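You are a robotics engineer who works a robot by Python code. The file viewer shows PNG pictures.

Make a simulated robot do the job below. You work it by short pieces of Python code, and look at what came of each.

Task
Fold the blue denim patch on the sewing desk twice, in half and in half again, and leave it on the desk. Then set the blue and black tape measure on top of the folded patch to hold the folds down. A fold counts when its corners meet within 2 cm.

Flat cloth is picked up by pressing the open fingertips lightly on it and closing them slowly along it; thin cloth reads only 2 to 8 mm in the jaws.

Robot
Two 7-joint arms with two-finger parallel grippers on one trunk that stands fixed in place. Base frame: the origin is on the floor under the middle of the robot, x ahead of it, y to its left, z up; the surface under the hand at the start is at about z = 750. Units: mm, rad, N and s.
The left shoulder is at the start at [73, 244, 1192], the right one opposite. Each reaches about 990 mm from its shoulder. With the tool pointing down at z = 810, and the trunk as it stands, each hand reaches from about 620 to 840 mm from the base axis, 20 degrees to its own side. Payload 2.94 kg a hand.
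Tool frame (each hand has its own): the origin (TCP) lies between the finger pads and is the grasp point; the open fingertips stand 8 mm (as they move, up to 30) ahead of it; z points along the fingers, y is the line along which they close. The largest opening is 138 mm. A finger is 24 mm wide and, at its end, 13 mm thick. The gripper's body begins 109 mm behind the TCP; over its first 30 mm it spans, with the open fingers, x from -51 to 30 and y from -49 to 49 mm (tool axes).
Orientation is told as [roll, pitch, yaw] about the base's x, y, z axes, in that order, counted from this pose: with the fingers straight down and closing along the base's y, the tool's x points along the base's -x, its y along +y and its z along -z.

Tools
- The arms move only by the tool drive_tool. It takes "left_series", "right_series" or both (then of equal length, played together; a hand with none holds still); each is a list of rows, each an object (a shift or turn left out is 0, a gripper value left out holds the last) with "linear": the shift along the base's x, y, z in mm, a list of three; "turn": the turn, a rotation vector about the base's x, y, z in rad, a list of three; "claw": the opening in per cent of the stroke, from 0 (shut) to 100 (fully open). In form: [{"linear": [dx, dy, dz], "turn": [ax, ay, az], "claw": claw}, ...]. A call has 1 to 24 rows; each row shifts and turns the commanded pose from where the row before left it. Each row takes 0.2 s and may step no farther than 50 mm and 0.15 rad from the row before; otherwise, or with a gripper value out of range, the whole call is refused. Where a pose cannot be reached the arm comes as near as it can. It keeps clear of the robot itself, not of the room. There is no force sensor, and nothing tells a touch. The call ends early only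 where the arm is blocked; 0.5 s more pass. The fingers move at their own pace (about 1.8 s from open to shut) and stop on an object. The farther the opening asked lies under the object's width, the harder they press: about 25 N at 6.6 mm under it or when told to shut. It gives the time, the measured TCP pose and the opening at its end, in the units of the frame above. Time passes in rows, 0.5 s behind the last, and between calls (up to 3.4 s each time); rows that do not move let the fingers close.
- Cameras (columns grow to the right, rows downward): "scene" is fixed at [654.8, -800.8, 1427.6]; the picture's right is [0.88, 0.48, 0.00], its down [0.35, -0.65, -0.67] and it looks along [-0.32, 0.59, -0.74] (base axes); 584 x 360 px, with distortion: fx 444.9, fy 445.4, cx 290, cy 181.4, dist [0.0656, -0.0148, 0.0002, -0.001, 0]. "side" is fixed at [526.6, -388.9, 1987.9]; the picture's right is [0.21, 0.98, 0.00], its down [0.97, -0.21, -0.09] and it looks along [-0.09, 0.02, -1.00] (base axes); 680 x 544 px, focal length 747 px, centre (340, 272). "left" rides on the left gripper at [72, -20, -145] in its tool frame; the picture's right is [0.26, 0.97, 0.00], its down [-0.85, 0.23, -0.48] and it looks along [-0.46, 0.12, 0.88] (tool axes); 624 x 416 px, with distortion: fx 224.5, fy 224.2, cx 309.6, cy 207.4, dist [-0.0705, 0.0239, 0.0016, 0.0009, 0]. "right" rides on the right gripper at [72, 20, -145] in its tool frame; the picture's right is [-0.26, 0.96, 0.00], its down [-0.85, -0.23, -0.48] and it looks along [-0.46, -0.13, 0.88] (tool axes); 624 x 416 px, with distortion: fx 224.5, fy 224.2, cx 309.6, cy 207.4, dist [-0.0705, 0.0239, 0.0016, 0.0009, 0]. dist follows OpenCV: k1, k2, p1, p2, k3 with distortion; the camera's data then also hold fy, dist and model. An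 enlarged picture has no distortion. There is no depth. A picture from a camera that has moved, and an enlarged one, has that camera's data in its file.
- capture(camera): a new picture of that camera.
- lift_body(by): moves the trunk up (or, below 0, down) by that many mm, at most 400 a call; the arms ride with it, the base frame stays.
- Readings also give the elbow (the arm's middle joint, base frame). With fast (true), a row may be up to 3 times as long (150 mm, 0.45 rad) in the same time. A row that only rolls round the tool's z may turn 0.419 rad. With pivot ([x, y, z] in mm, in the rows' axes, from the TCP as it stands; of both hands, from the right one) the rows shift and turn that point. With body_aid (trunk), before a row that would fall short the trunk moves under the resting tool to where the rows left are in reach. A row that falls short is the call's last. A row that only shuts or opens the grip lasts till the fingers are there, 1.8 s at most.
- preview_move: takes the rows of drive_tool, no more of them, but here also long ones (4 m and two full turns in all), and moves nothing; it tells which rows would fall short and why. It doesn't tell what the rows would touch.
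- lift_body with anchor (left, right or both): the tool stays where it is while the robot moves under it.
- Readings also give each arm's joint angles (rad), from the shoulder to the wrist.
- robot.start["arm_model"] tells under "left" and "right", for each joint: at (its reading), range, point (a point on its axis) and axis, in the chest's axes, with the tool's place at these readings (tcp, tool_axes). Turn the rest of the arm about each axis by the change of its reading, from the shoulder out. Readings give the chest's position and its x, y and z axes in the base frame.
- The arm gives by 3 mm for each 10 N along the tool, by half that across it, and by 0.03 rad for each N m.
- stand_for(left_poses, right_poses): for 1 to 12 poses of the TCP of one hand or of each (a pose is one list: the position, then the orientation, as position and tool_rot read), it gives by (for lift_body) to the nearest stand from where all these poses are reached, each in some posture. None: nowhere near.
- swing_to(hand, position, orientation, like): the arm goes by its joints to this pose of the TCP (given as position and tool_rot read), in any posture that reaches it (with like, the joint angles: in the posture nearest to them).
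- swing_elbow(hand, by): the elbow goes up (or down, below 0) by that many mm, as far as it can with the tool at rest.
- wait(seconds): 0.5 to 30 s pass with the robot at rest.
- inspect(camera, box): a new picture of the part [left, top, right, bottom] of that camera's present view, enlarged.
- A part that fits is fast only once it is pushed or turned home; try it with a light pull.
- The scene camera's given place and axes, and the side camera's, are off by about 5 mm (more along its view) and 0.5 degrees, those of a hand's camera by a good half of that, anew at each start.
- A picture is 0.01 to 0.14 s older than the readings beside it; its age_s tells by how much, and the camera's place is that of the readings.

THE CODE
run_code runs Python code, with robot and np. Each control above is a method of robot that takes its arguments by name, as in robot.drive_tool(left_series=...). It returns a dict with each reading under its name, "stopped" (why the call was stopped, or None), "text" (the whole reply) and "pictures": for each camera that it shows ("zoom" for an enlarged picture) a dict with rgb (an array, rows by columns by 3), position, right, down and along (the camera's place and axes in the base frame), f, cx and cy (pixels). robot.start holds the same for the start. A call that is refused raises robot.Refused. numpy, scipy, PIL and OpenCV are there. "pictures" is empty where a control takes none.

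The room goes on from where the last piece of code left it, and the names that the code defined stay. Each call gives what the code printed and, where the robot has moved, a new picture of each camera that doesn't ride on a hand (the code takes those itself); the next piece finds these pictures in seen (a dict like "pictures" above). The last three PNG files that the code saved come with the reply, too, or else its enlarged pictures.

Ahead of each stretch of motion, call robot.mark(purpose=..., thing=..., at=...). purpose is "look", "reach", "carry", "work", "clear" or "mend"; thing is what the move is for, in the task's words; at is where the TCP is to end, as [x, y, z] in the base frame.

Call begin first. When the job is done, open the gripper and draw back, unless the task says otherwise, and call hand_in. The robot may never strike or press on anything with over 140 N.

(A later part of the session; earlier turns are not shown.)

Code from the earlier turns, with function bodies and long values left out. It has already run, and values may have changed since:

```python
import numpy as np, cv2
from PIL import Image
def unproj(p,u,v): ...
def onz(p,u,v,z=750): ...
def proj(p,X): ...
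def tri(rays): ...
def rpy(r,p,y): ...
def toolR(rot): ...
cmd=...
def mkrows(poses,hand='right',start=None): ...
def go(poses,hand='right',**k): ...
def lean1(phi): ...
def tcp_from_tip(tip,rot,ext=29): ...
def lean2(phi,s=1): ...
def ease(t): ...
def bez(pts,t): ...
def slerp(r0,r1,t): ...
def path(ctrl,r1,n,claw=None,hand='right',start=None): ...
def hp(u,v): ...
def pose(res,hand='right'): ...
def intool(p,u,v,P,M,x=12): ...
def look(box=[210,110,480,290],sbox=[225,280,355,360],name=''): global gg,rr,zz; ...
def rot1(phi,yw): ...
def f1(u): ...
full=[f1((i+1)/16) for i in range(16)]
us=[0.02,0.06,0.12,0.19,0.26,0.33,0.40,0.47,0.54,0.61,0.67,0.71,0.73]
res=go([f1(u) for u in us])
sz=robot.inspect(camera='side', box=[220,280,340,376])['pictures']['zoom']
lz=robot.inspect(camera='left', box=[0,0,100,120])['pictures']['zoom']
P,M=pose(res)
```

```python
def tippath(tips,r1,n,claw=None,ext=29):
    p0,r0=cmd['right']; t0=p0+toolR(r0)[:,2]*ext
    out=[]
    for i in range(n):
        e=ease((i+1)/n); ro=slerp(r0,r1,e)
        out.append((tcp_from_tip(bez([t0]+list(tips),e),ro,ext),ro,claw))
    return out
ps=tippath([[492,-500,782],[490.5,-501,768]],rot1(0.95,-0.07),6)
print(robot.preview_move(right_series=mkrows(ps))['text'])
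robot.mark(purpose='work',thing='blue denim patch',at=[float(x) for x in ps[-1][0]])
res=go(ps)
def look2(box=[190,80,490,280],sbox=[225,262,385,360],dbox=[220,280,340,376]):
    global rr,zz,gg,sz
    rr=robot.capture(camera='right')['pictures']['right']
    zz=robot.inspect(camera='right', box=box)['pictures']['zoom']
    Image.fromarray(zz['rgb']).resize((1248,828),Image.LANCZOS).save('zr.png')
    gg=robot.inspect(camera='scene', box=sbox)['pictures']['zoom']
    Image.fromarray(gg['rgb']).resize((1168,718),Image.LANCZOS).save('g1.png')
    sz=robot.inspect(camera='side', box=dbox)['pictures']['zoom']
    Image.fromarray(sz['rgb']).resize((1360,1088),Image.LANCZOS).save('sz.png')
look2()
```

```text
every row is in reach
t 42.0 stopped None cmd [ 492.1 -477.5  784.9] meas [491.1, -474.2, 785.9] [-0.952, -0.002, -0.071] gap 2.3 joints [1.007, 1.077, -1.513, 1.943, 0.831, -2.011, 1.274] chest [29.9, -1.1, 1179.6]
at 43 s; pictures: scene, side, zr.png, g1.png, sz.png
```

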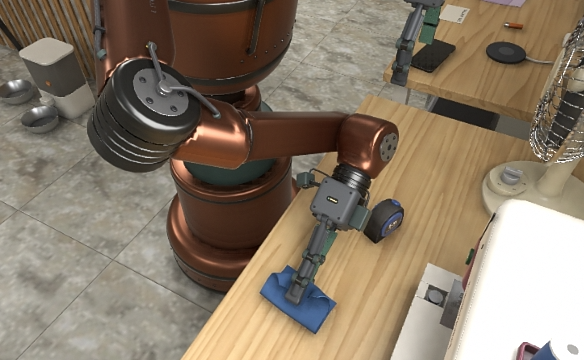

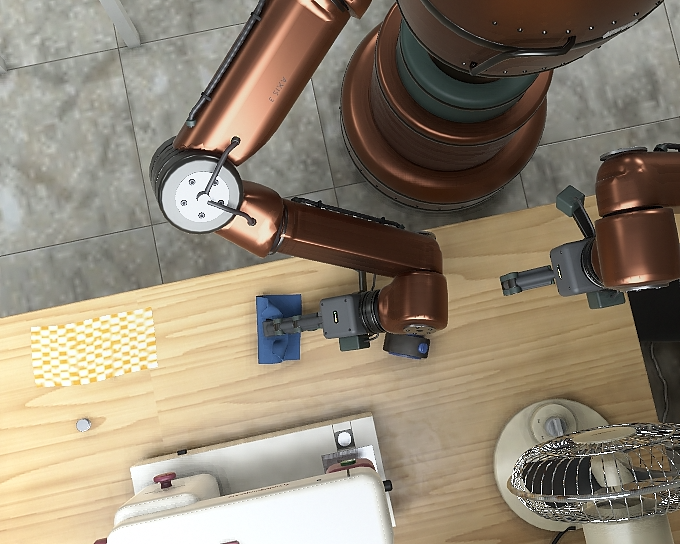

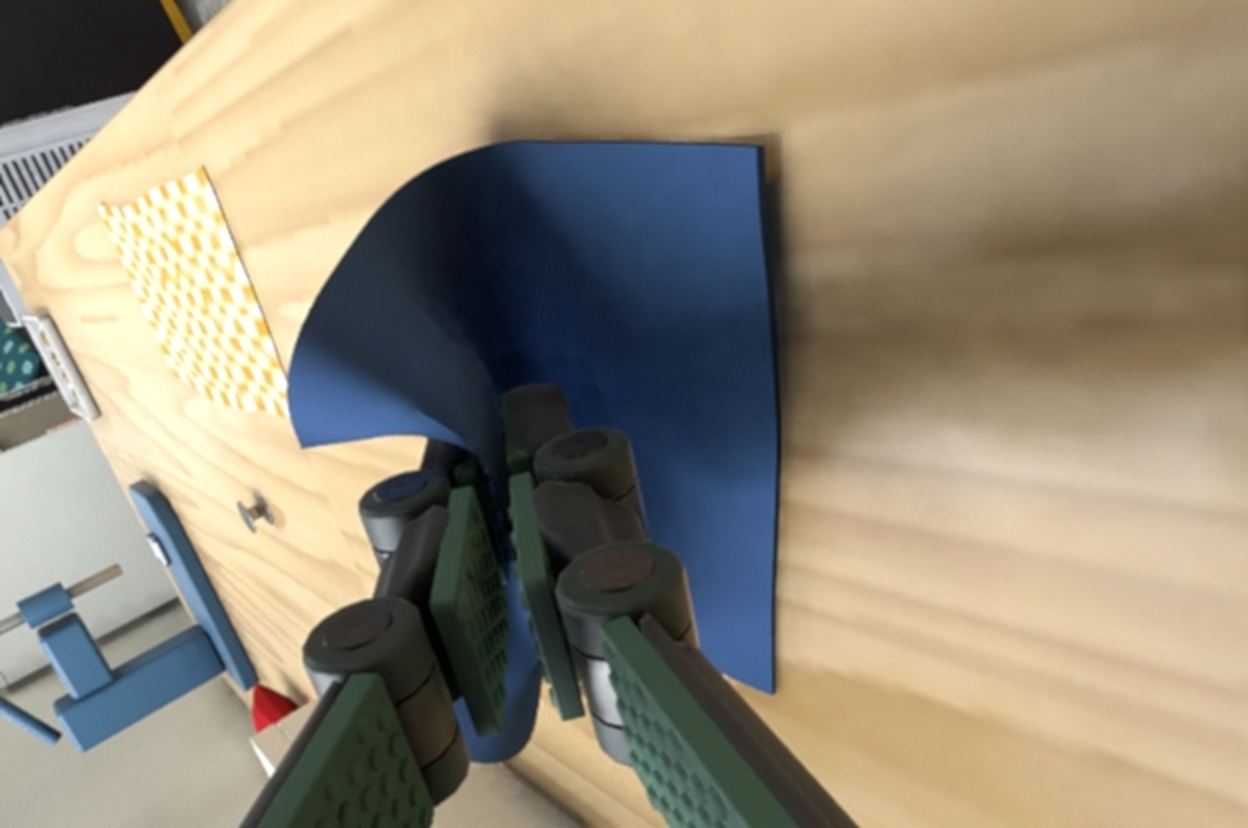

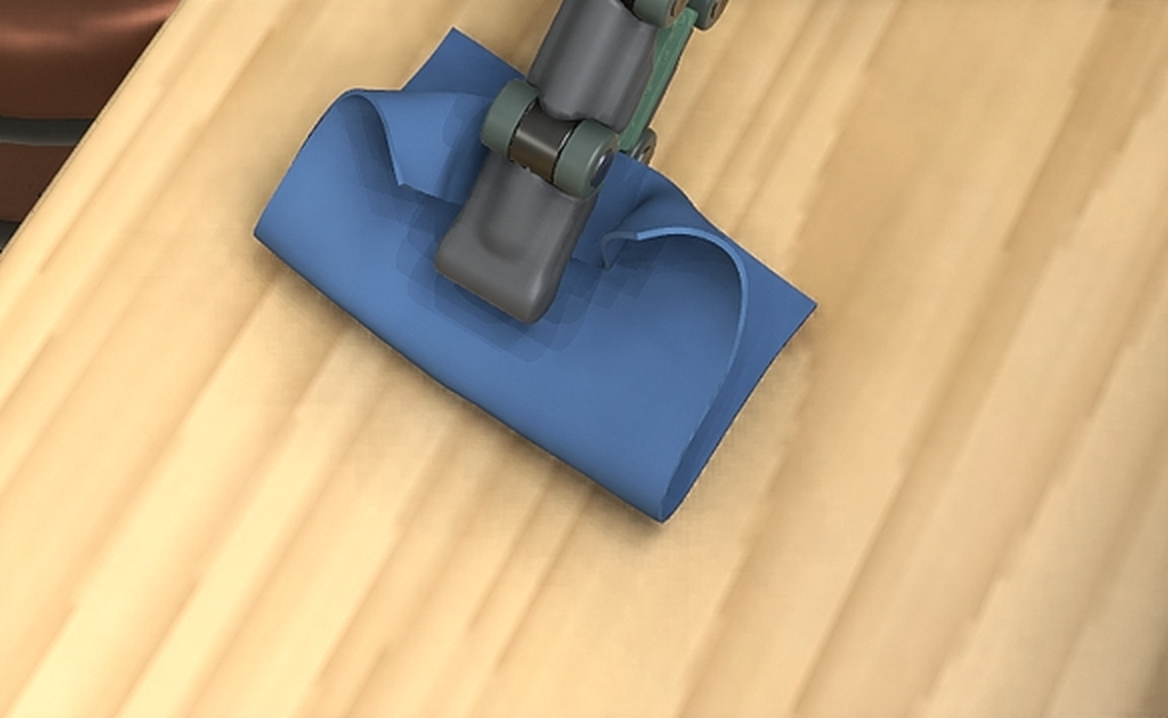

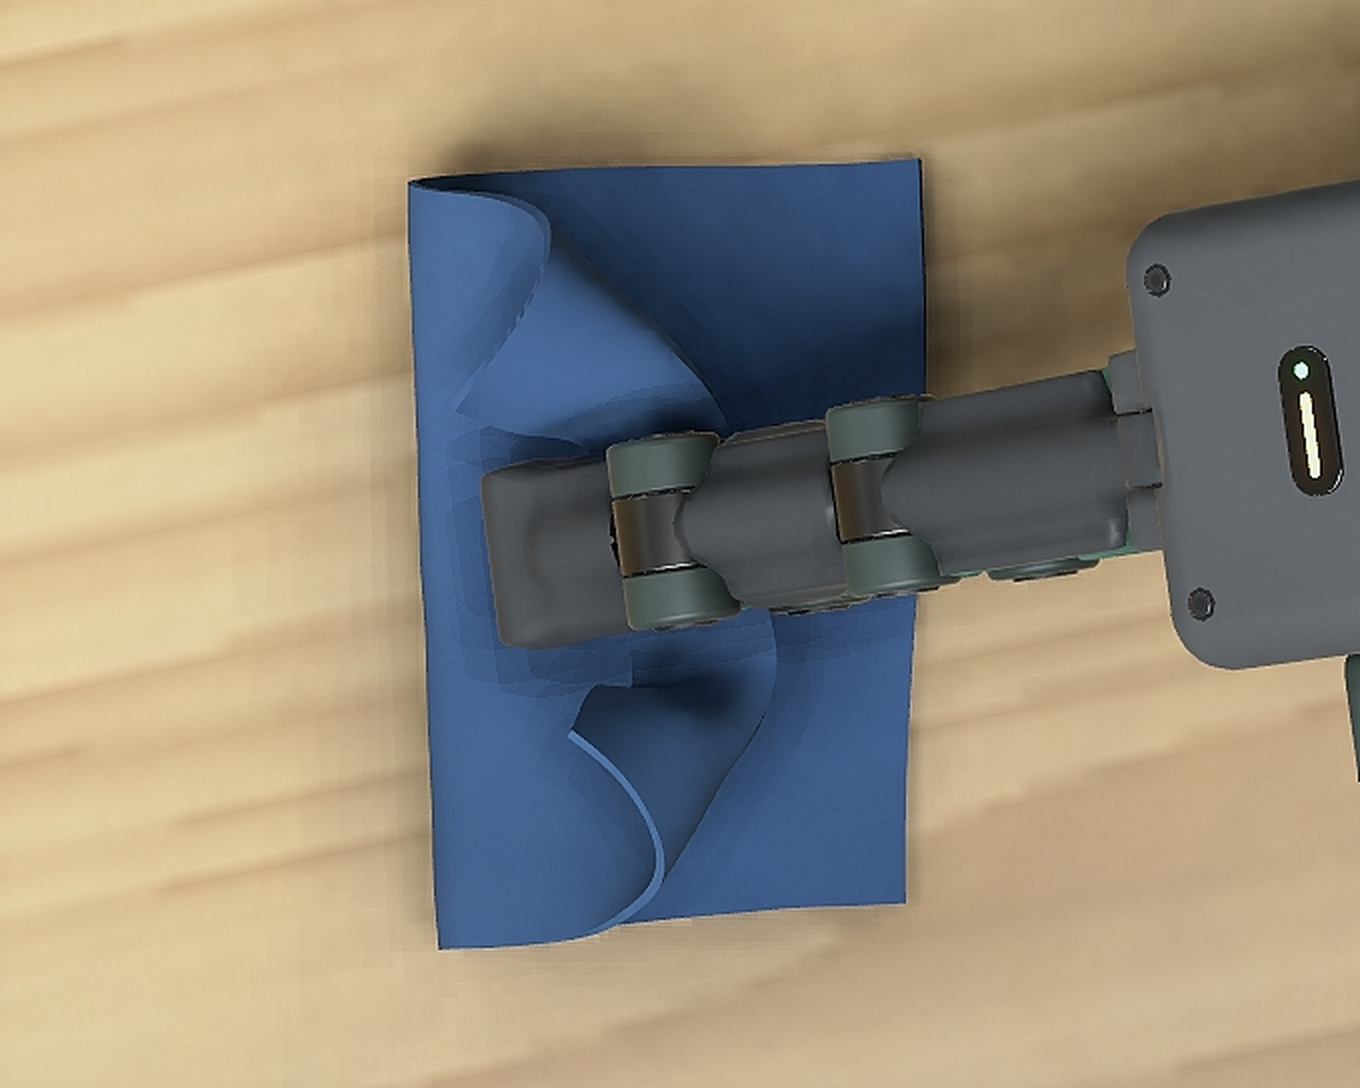

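```python
def ext_of(g): 
    s=(g/2-6.1)/100; return 29.5-100*(1-np.sqrt(1-s*s))
def lowpose(lowtip,ro,g,side=1):
    M=toolR(ro); return (np.array(lowtip,float)-M[:,2]*ext_of(g)-side*M[:,1]*g/2,ro,g/1.382)
p0,r0=cmd['right']; M=toolR(r0)
low=p0+M[:,2]*ext_of(3)+M[:,1]*1.5
print(low,M[:,1])
ps=[lowpose(low+[0,0,0.5*i],slerp(r0,rot1(0.9,-0.07),(i+1)/6),g) for i,g in enumerate([9,17,25,33,40,44])]
print(robot.preview_move(right_series=mkrows(ps))['text'])
robot.mark(purpose='clear',thing='blue denim patch',at=[float(x) for x in ps[-1][0]])
res=go(ps)
look2()
```

```text
[ 490.5 -500.4  766.6] [ 0.   0.6 -0.8]
every row is in reach
t 48.8 stopped None cmd [ 491.1 -492.   803.8] meas [488.9, -489.3, 803.5] [-0.902, -0.004, -0.066] gap 43.6 joints [1.178, 1.175, -1.688, 2.018, 0.939, -1.876, 1.318] chest [30.8, -0.9, 1179.1]
at 49 s; pictures: scene, side, zr.png, g1.png, sz.png
```

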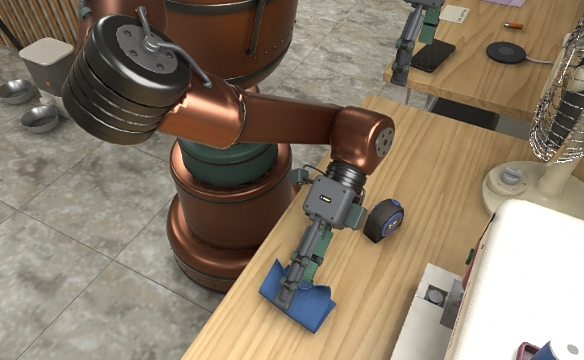

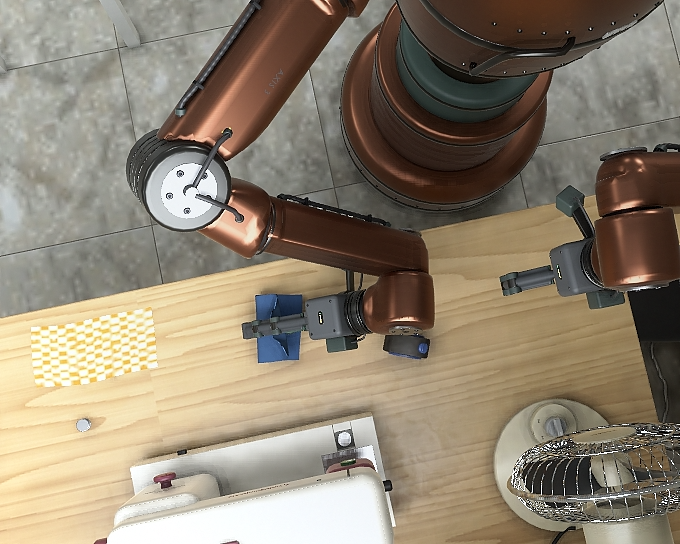

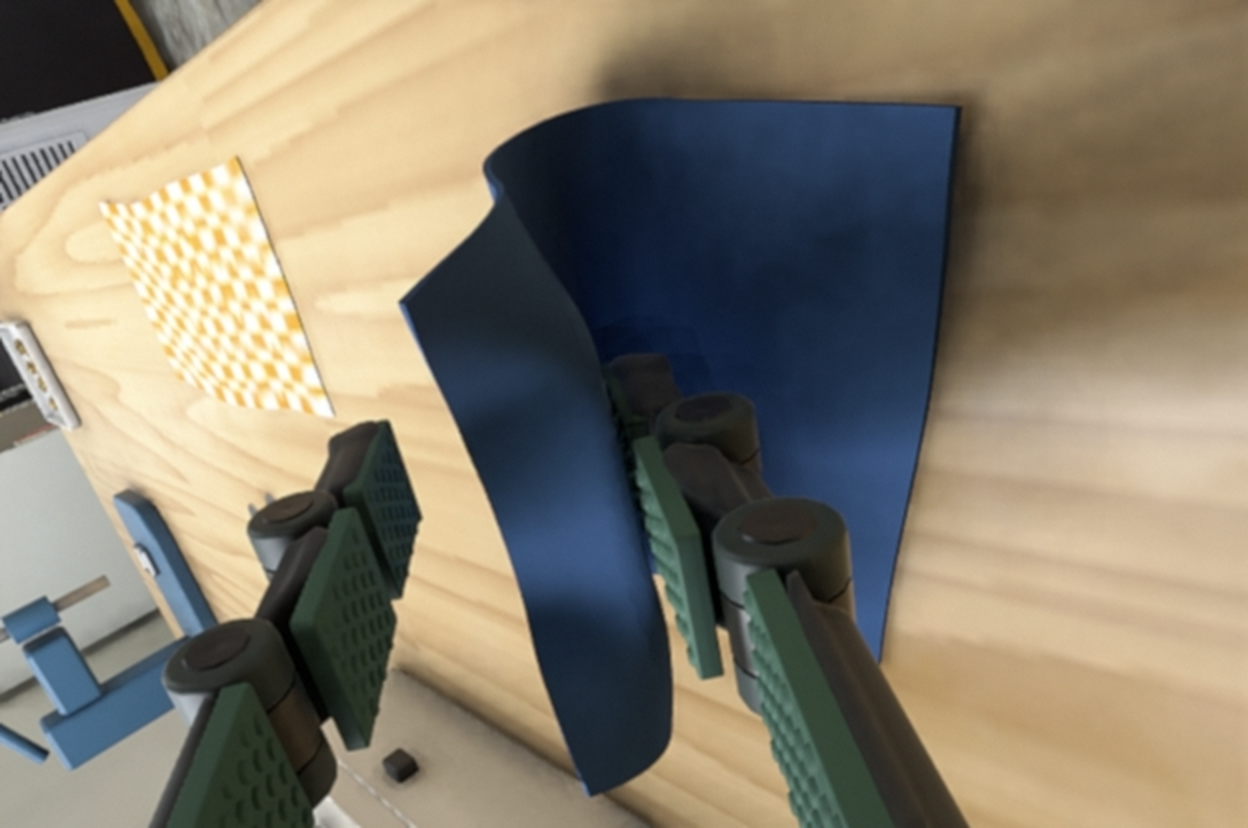

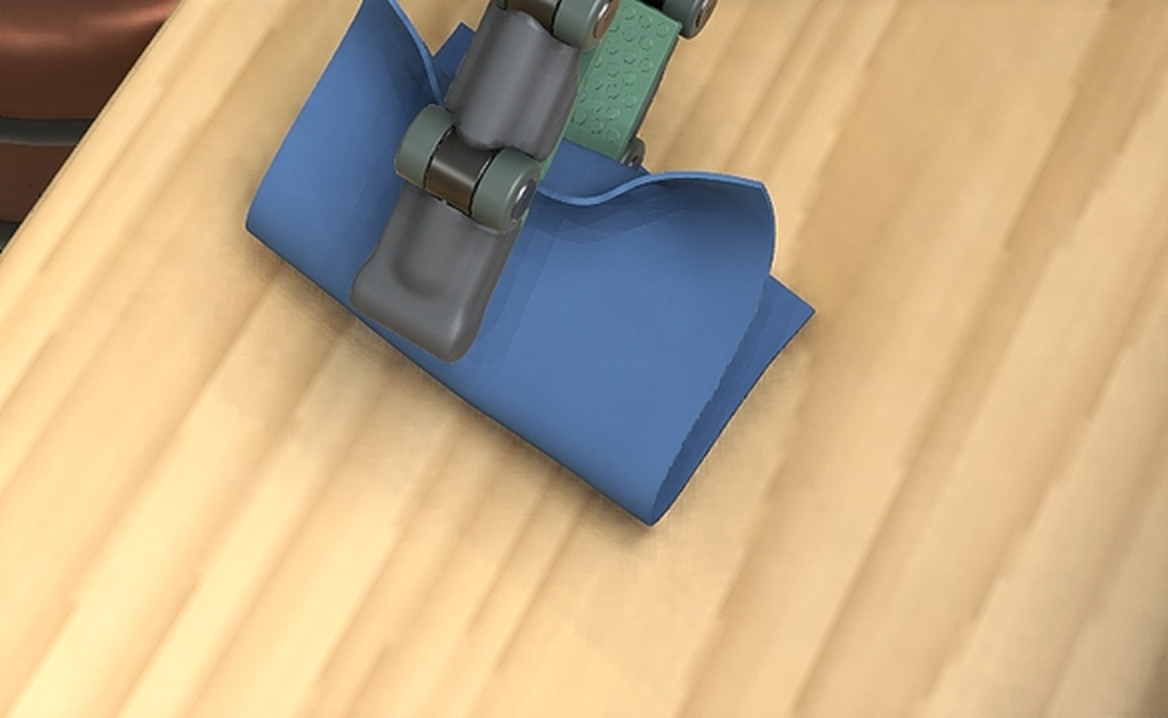

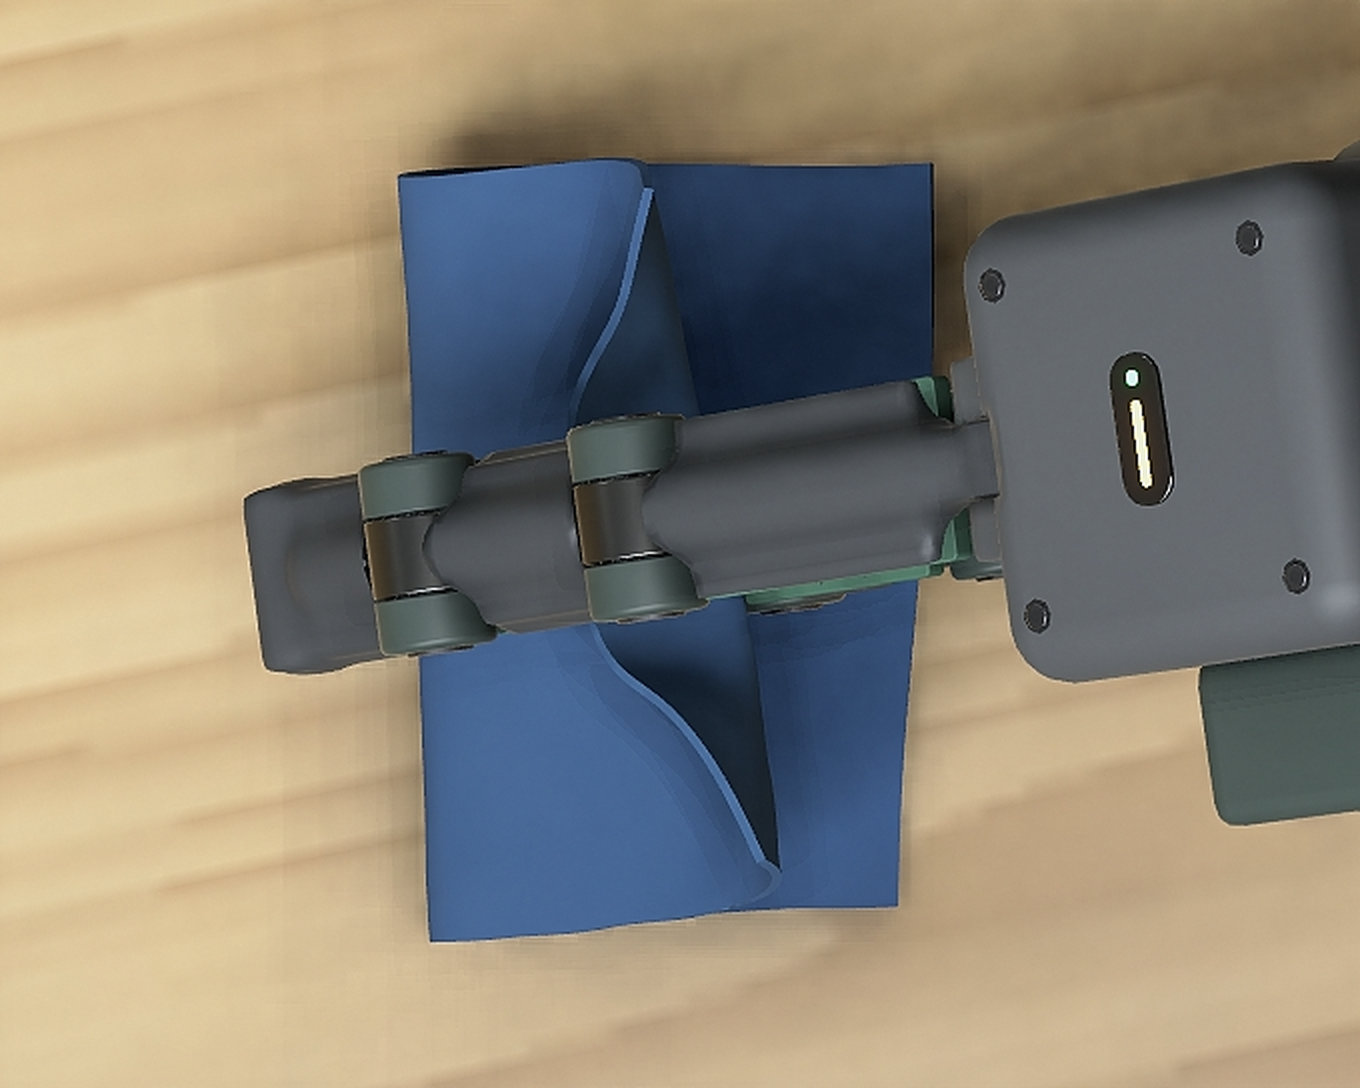

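```python
old=(zz,gg,sz)
for k,uv,z in [('B',(931,164),752),('C',(898,905),752),('foldA',(399,177),765),('foldD',(431,941),762)]:
    print(k,onz(sz,*hp(*uv),z))
print('D',tri([unproj(gg,*hp(763,186)),unproj(sz,*hp(761,860)),unproj(zz,*hp(589,795))]))
print('A',tri([unproj(sz,*hp(648,189)),unproj(zz,*hp(402,302))]))
P,M=pose(res)
print('low tip',P+M@[0,21.8,28.2],'up tip',P+M@[0,-21.8,28.2])
o,d=unproj(zz,*hp(515,575)); print('mid lip',[o+d*(x-o[0])/d[0] for x in (485,490,495)])
print(robot.wait(seconds=1)['time_s'])
look2(sbox=[225,245,385,360])
```

```text
B [ 442.7 -435.3  752. ]
C [ 547.1 -461.8  752. ]
foldA [ 429.5 -510.4  765. ]
foldD [ 538.  -527.9  762. ]
D (array([ 540.7, -473.5,  815.8]), [np.float64(4.588772626223735), np.float64(4.9069140679924885), np.float64(0.3765786133067618)])
A (array([ 443.8, -471.5,  818.7]), [np.float64(1.3384524817661554), np.float64(1.3384524817663406)])
low tip [ 488.5 -497.9  768.9] up tip [ 486.6 -524.9  803.1]
mid lip [array([ 485. , -460.1,  822.4]), array([ 490. , -468.6,  817.6]), array([ 495. , -477.1,  812.8])]
50.0
at 50 s; pictures: scene, side, zr.png, g1.png, sz.png
```

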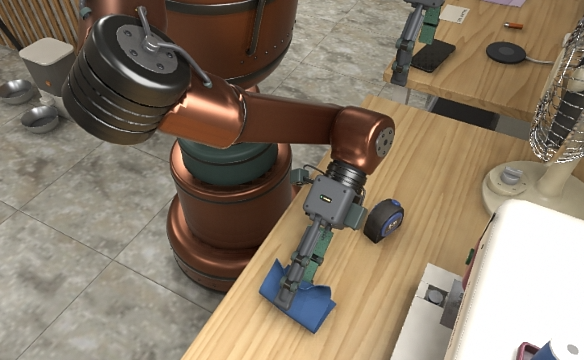

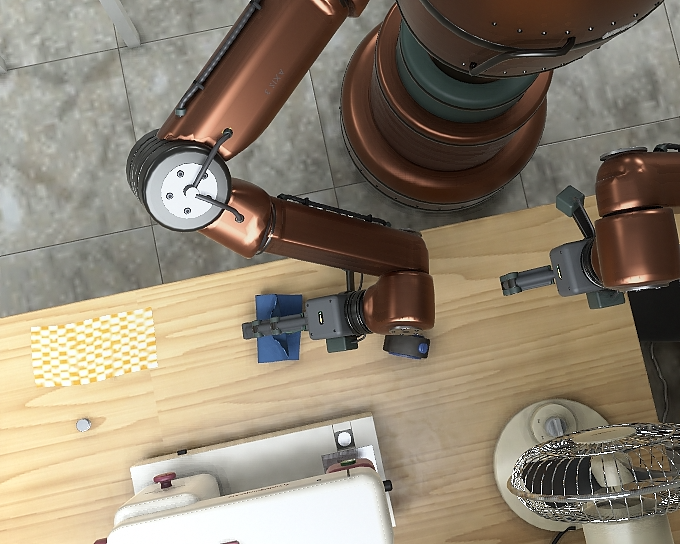

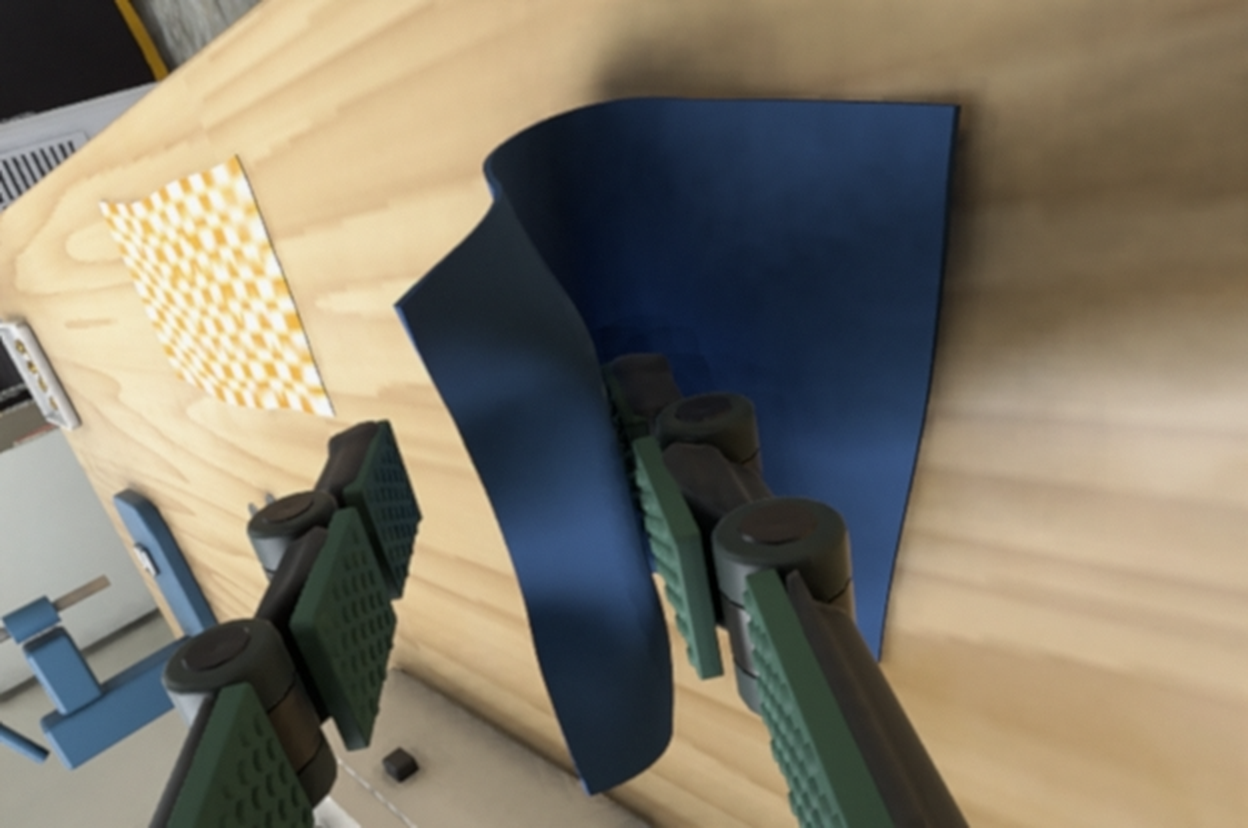

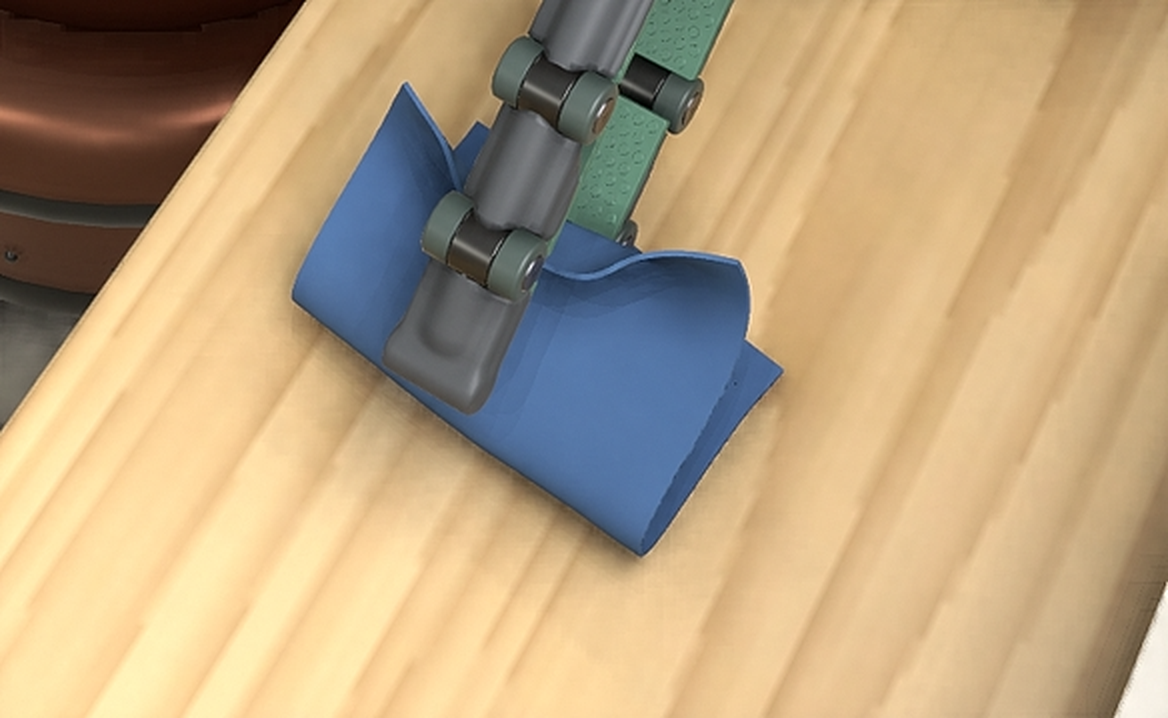

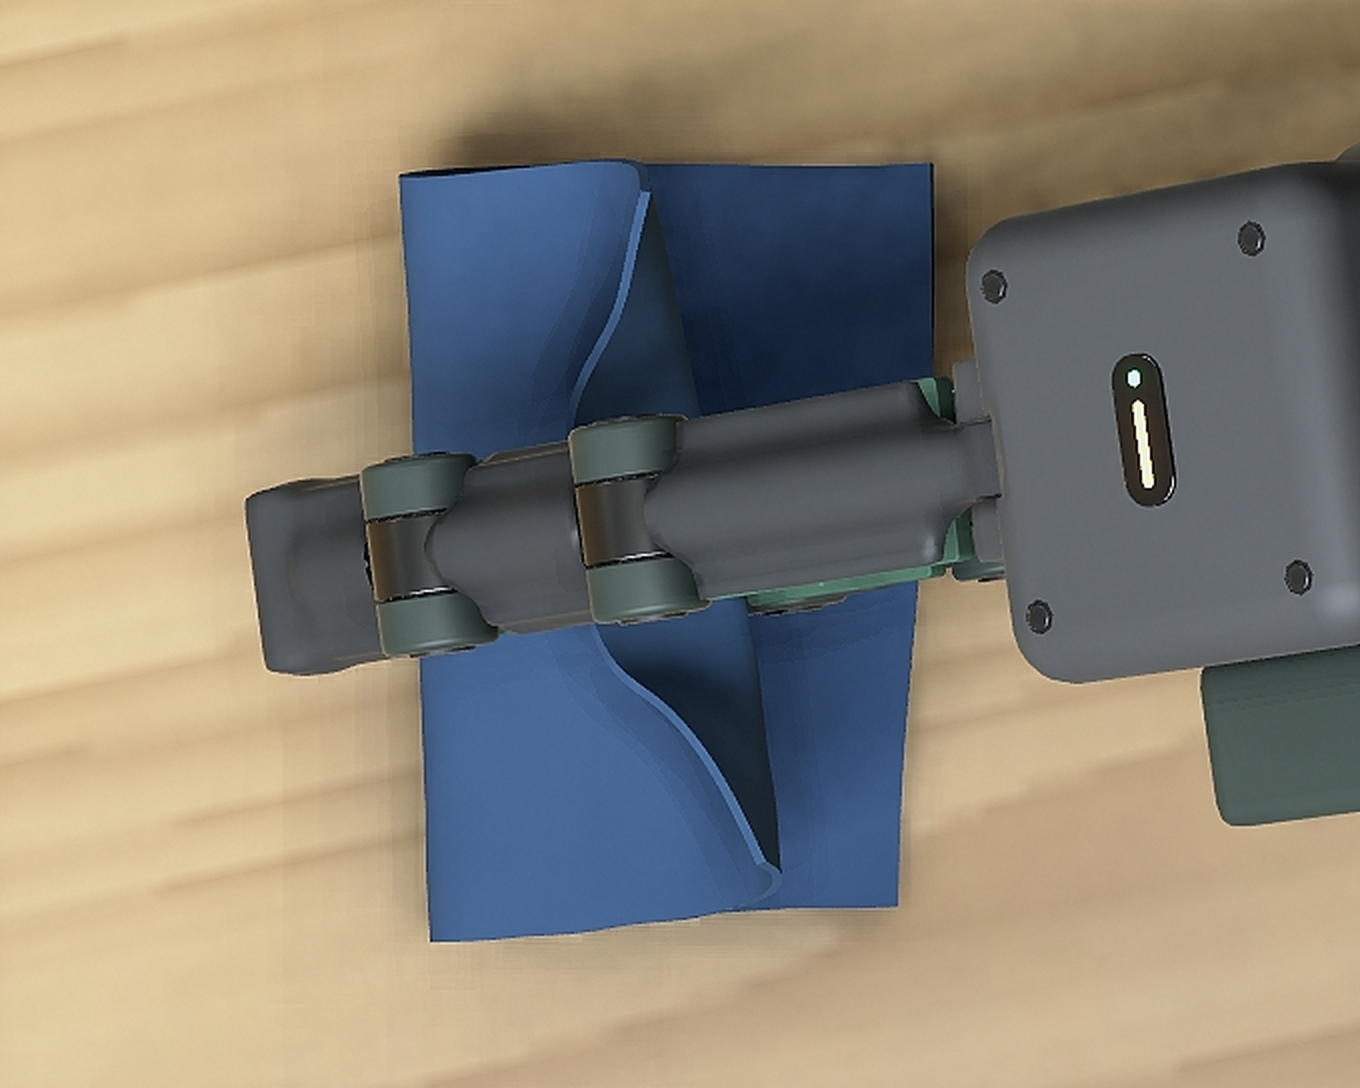

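```python
p0,r0=cmd['right']; M=toolR(r0)
low=p0+M[:,2]*ext_of(44)+M[:,1]*22
print(low)
n=8
ps=[]
for i in range(n):
    e=ease((i+1)/n)
    ps.append(lowpose(low+np.array([8,62,-4])*e,slerp(r0,rot1(0.42,-0.15),min(1,e*1.15)),44))
print(robot.preview_move(right_series=mkrows(ps))['text'])
robot.mark(purpose='clear',thing='blue denim patch',at=[float(x) for x in ps[-1][0]])
res=go(ps)
look2(box=[130,80,430,280],sbox=[225,245,385,360])
```

```text
[ 490.5 -500.4  769.1]
every row is in reach
t 52.1 stopped None cmd [ 497.3 -446.9  799.8] meas [495.3, -445.2, 800.6] [-0.42, -0.001, -0.15] gap 43.6 joints [1.141, 1.342, -1.47, 2.08, 1.176, -1.531, 1.225] chest [30.7, -1.0, 1179.1]
at 52 s; pictures: scene, side, zr.png, g1.png, sz.png
```

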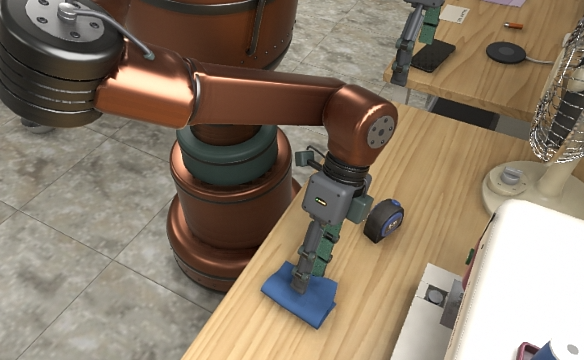

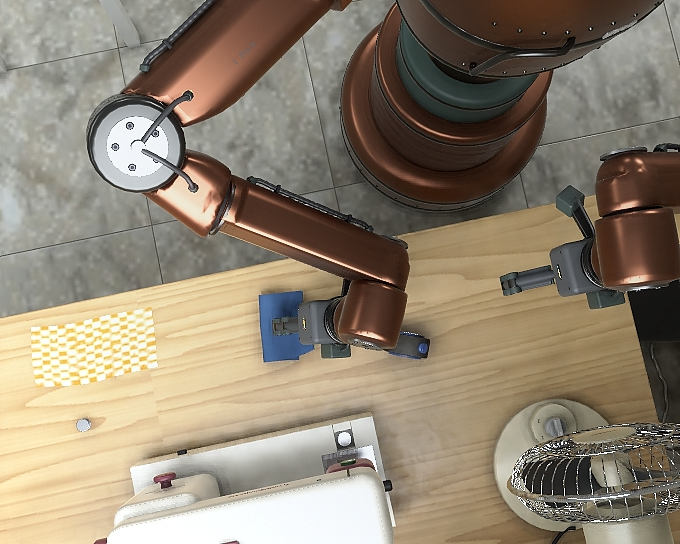

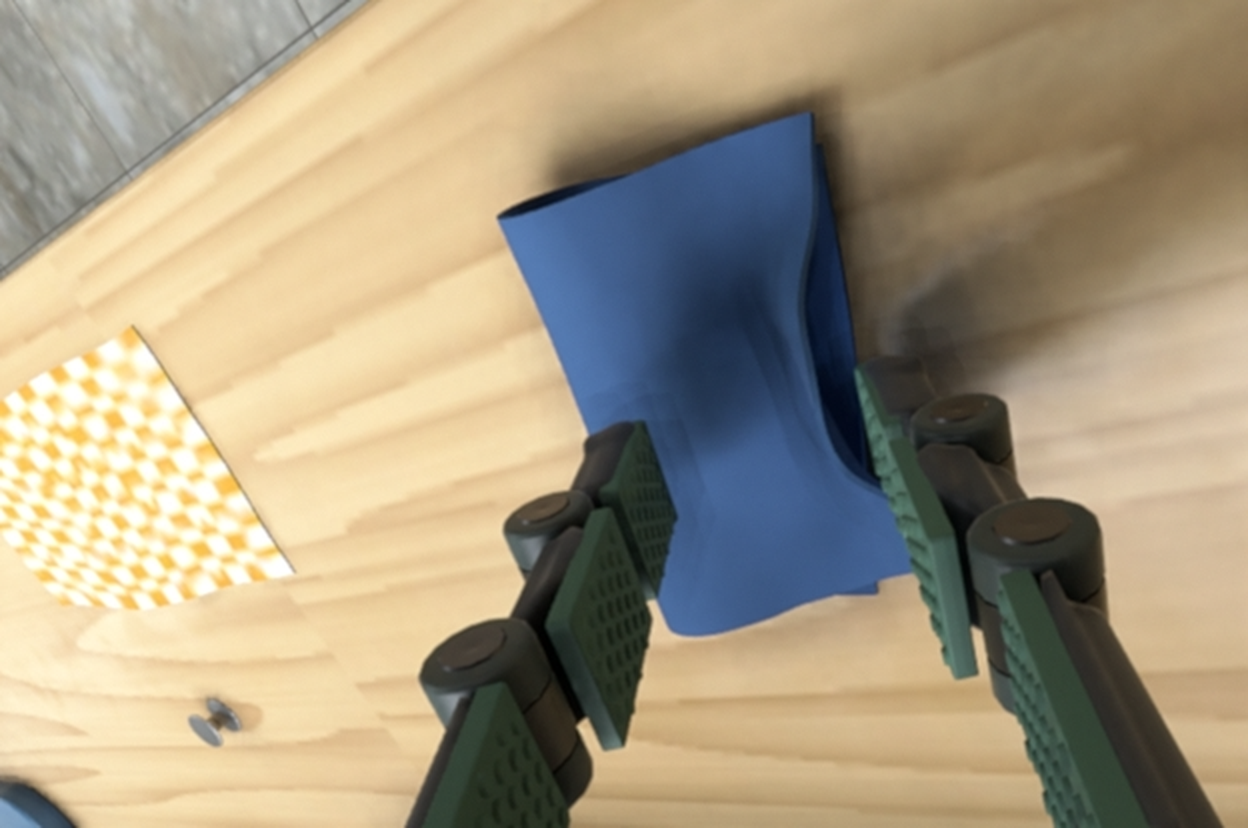

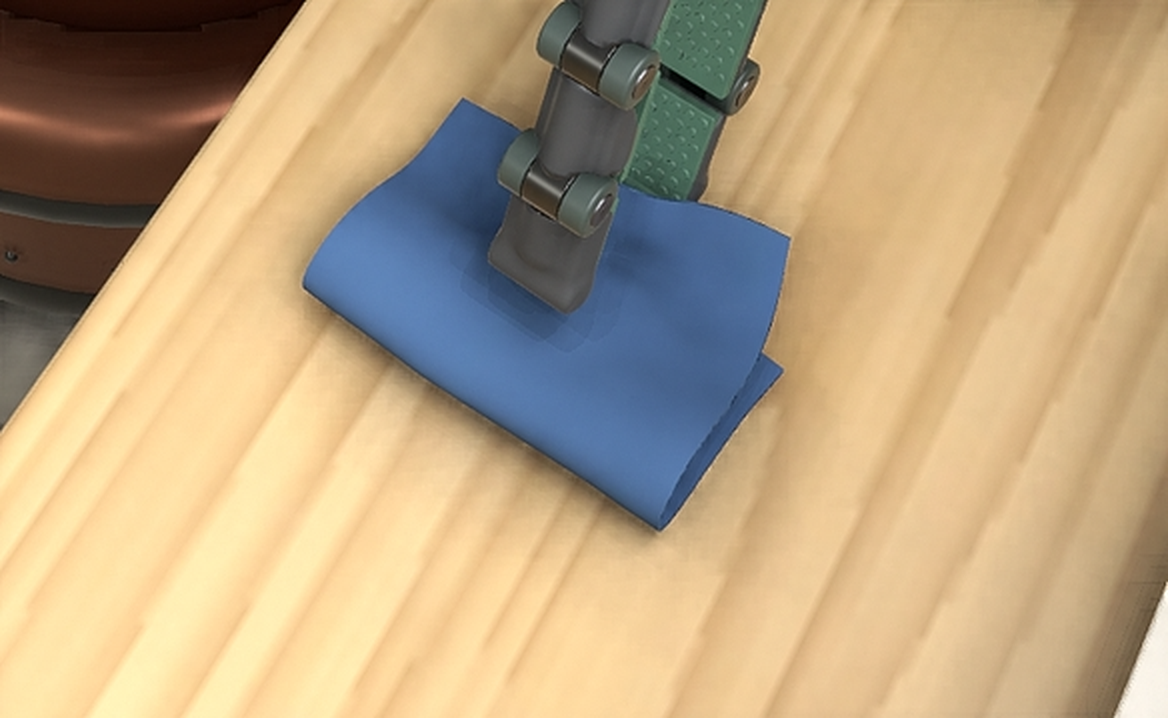

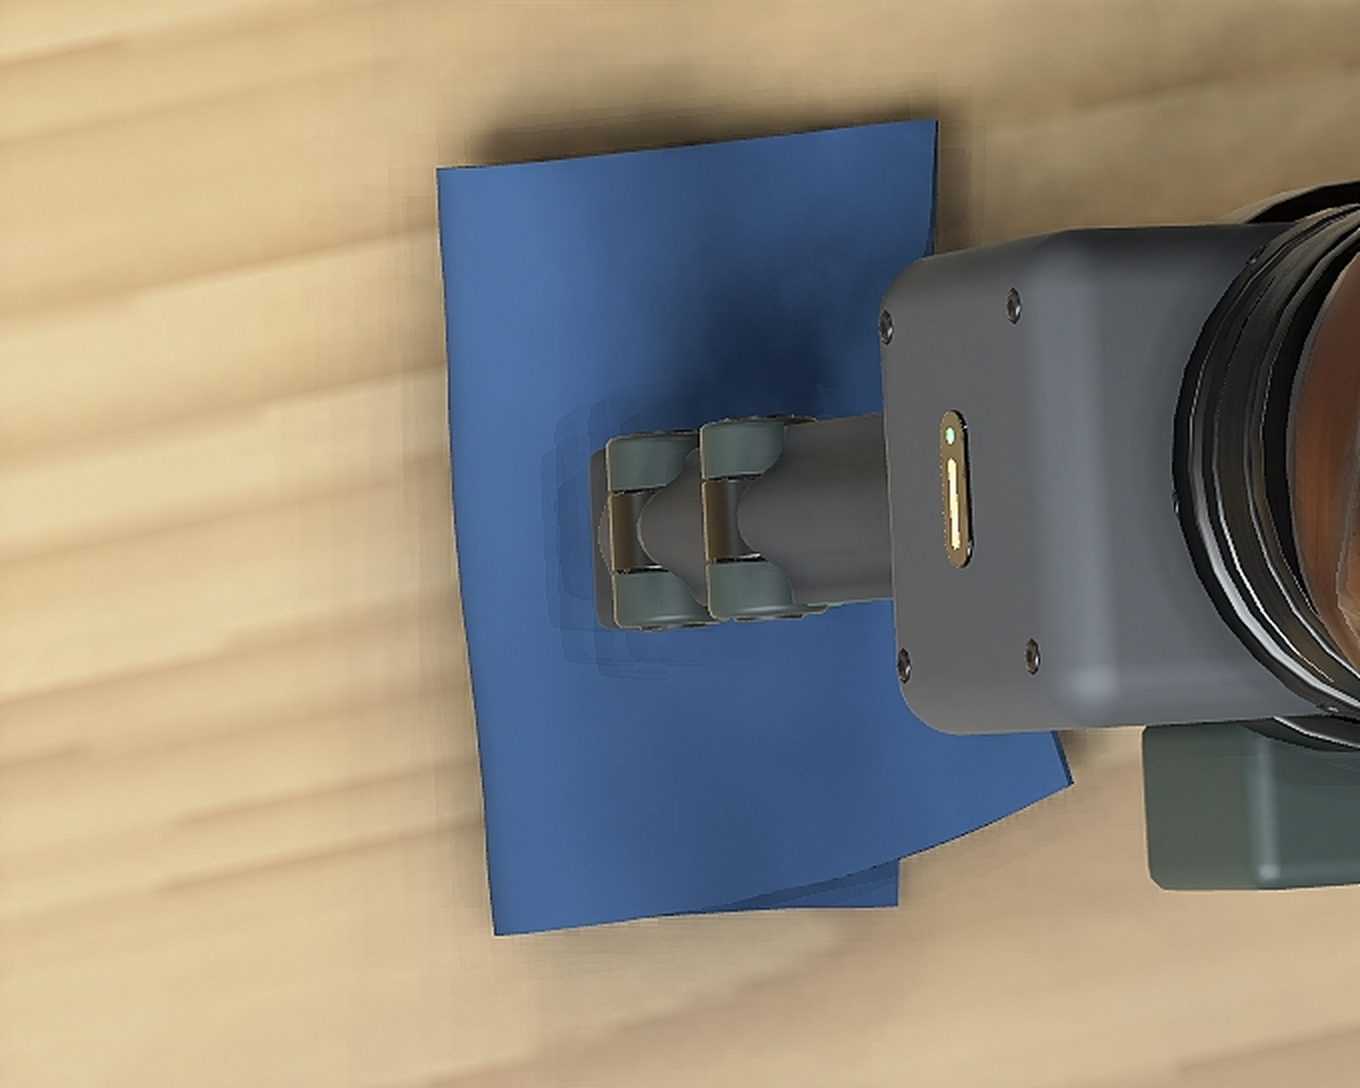

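```python
for k,uv,z in [('B',(931,164),752),('C',(898,905),752),('foldA',(437,169),762),('foldD',(495,935),762),('A',(936,121),760),('D',(1071,783),760)]:
    print(k,onz(sz,*hp(*uv),z))
print('D',tri([unproj(gg,*hp(790,237)),unproj(sz,*hp(1071,783))]))
print('C',tri([unproj(gg,*hp(783,370)),unproj(sz,*hp(898,905))]),onz(zz,*hp(877,593),752))
print('A',tri([unproj(gg,*hp(463,98)),unproj(sz,*hp(936,121))]),tri([unproj(sz,*hp(936,121)),unproj(zz,*hp(810,113))]))
print('B',onz(zz,*hp(820,144),752))
P,M=pose(res)
print('low tip',P+M@[0,21.8,28.2],'up tip',P+M@[0,-21.8,28.2])
lz=robot.inspect(camera='left', box=[0,0,130,130])['pictures']['zoom']
Image.fromarray(lz['rgb']).resize((1248,828),Image.LANCZOS).save('lz.png')
zt=robot.inspect(camera='right', box=[270,150,400,240])['pictures']['zoom']
Image.fromarray(zt['rgb']).resize((1248,828),Image.LANCZOS).save('zt.png')
```

```text
B [ 442.7 -435.3  752. ]
C [ 547.1 -461.8  752. ]
foldA [ 429.3 -505.1  762. ]
foldD [ 539.1 -518.8  762. ]
A [ 437.3 -433.   760. ]
D [ 535.  -433.4  760. ]
D (array([ 539.6, -431.9,  763.2]), [np.float64(4.875437457216515), np.float64(4.875437457216375)])
C (array([ 551.8, -460.6,  749.5]), [np.float64(4.89269452122305), np.float64(4.892694521223185)]) [ 547.5 -454.9  752. ]
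A (array([ 441.1, -431.5,  755.5]), [np.float64(4.466873223795687), np.float64(4.4668732237957425)]) (array([ 436.8, -433.5,  739.1]), [np.float64(1.0521593251259203), np.float64(1.052159325125994)])
B [ 443.5 -428.3  752. ]
low tip [ 496.6 -436.9  766. ] up tip [ 490.6 -476.3  783.7]
at 52 s; pictures: lz.png, zt.png
```

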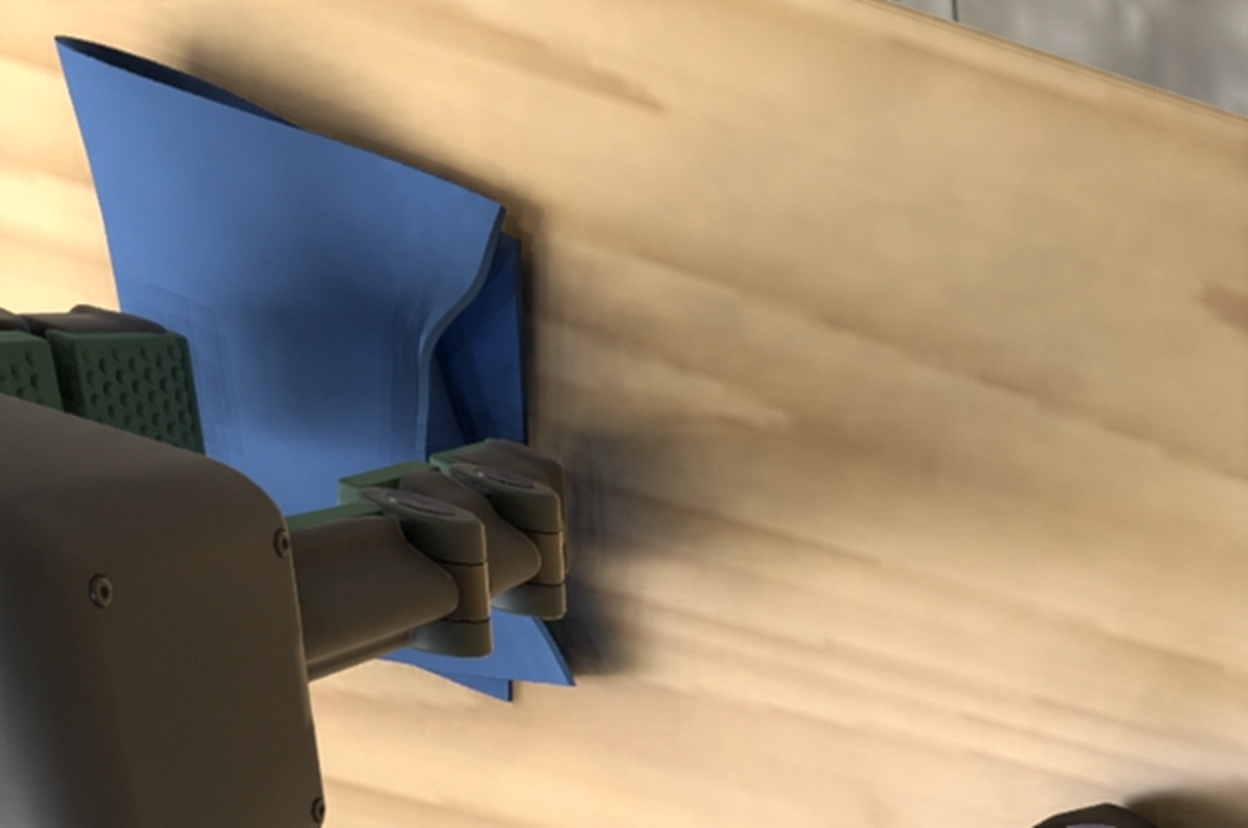

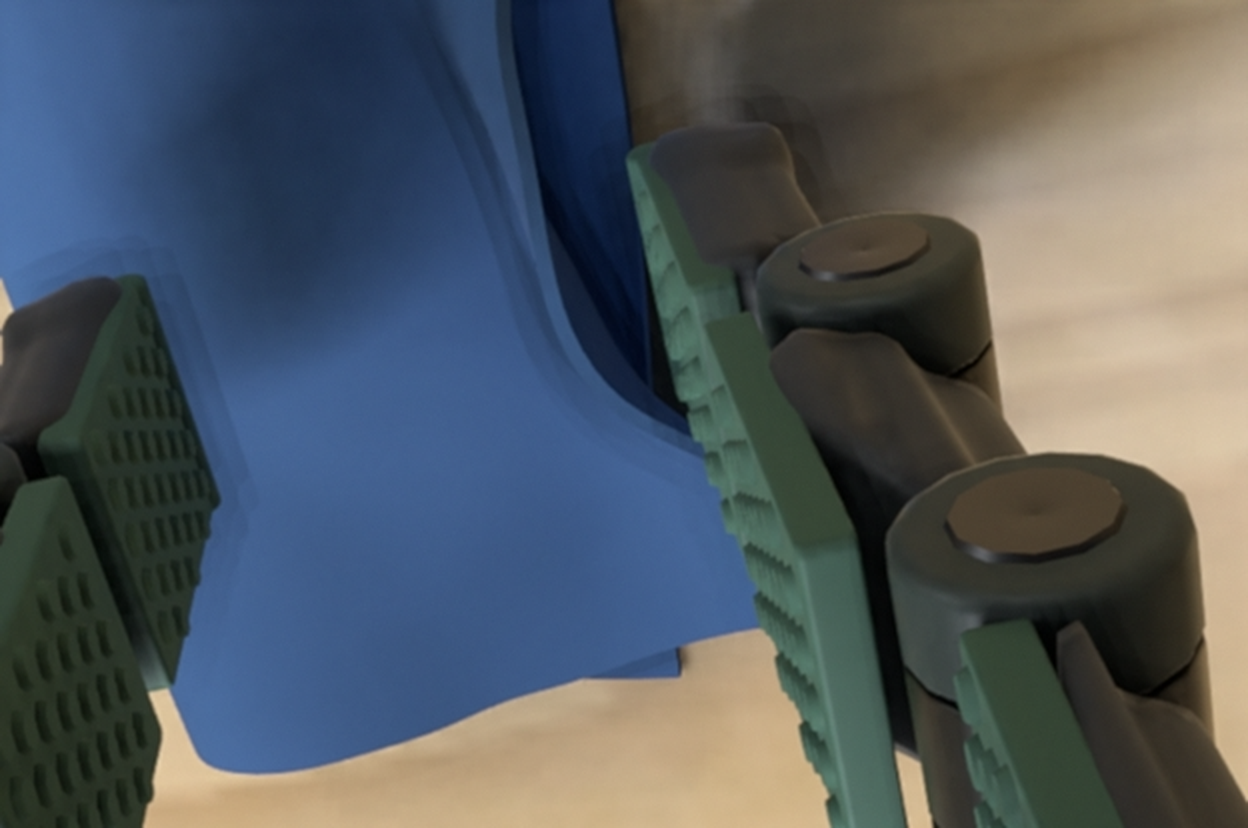

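```python
def dense(pts,n=20):
    pts=np.array(pts,float); return np.concatenate([np.linspace(a,b,n,endpoint=False) for a,b in zip(pts[:-1],pts[1:])]+[pts[-1:]])
def curve3d(p1,uv1,p2,c2,off2=np.zeros(3)):
    rays2=[unproj(p2,*hp(*q)) for q in dense(c2)]
    for uv in uv1:
        ra=unproj(p1,*hp(*uv))
        best=min((tri([ra,(o+off2,d)]) for o,d in rays2),key=lambda t:t[1][0])
        print(uv,best[0],round(best[1][0],1))
off=onz(gg,*hp(783,370),752)-onz(sz,*hp(898,905),752); print('scene-side',off)
g2=dict(gg); g2['position']=gg['position']-off
curve3d(g2,[(662,531),(668,500),(690,455),(720,412),(748,375),(765,340),(778,300),(790,237)],sz,[(495,935),(600,922),(700,910),(800,885),(900,858),(980,826),(1071,783)])
offl=onz(lz,*hp(511,700),752)-onz(sz,*hp(898,905),752); print('left-side',offl, onz(lz,*hp(520,240),752)-onz(sz,*hp(931,164),752))
l2=dict(lz); l2['position']=lz['position']-offl
print('D',tri([unproj(l2,*hp(573,684)),unproj(sz,*hp(1071,783))]),'A',tri([unproj(l2,*hp(500,206)),unproj(sz,*hp(936,121))]))
offr=onz(zz,*hp(877,593),752)-onz(sz,*hp(898,905),752); print('right-side',offr)
r2=dict(zz); r2['position']=zz['position']-offr
curve3d(l2,[(500,206),(480,270),(440,318),(422,360),(420,420)],r2,[(810,113),(813,200),(803,270),(803,330),(815,400),(835,455),(880,490)])
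```

```text
scene-side [9.8 1.3 0. ]
(662, 531) [ 539.3 -517.8  756.7] 0.0
(668, 500) [ 539.2 -515.7  770. ] 0.0
(690, 455) [ 539.9 -505.3  776. ] 0.0
(720, 412) [ 541.3 -491.   774.8] 0.0
(748, 375) [ 541.  -471.6  760.4] 0.0
(765, 340) [ 540.3 -459.2  757.7] 0.0
(778, 300) [ 537.2 -443.   749.8] 0.0
(790, 237) [ 535.1 -433.8  766.8] 0.0
left-side [ 7.9 11.2  0. ] [9.7 9.4 0. ]
D (array([ 534.8, -433.2,  765.8]), [np.float64(0.10737324789047924), np.float64(0.10737324789043531)]) A (array([ 438.1, -432.9,  760. ]), [np.float64(0.7791225308679892), np.float64(0.779122530867927)])
right-side [0.4 6.9 0. ]
(500, 206) [ 438.7 -432.   760.8] 0.1
(480, 270) [ 451.7 -435.7  764.4] 0.1
(440, 318) [ 462.5 -439.5  771.4] 0.1
(422, 360) [ 471.3 -441.9  775. ] 0.0
(420, 420) [ 483.1 -444.3  775.9] 0.2
at 52 s; pictures: none, as the robot has not moved
```

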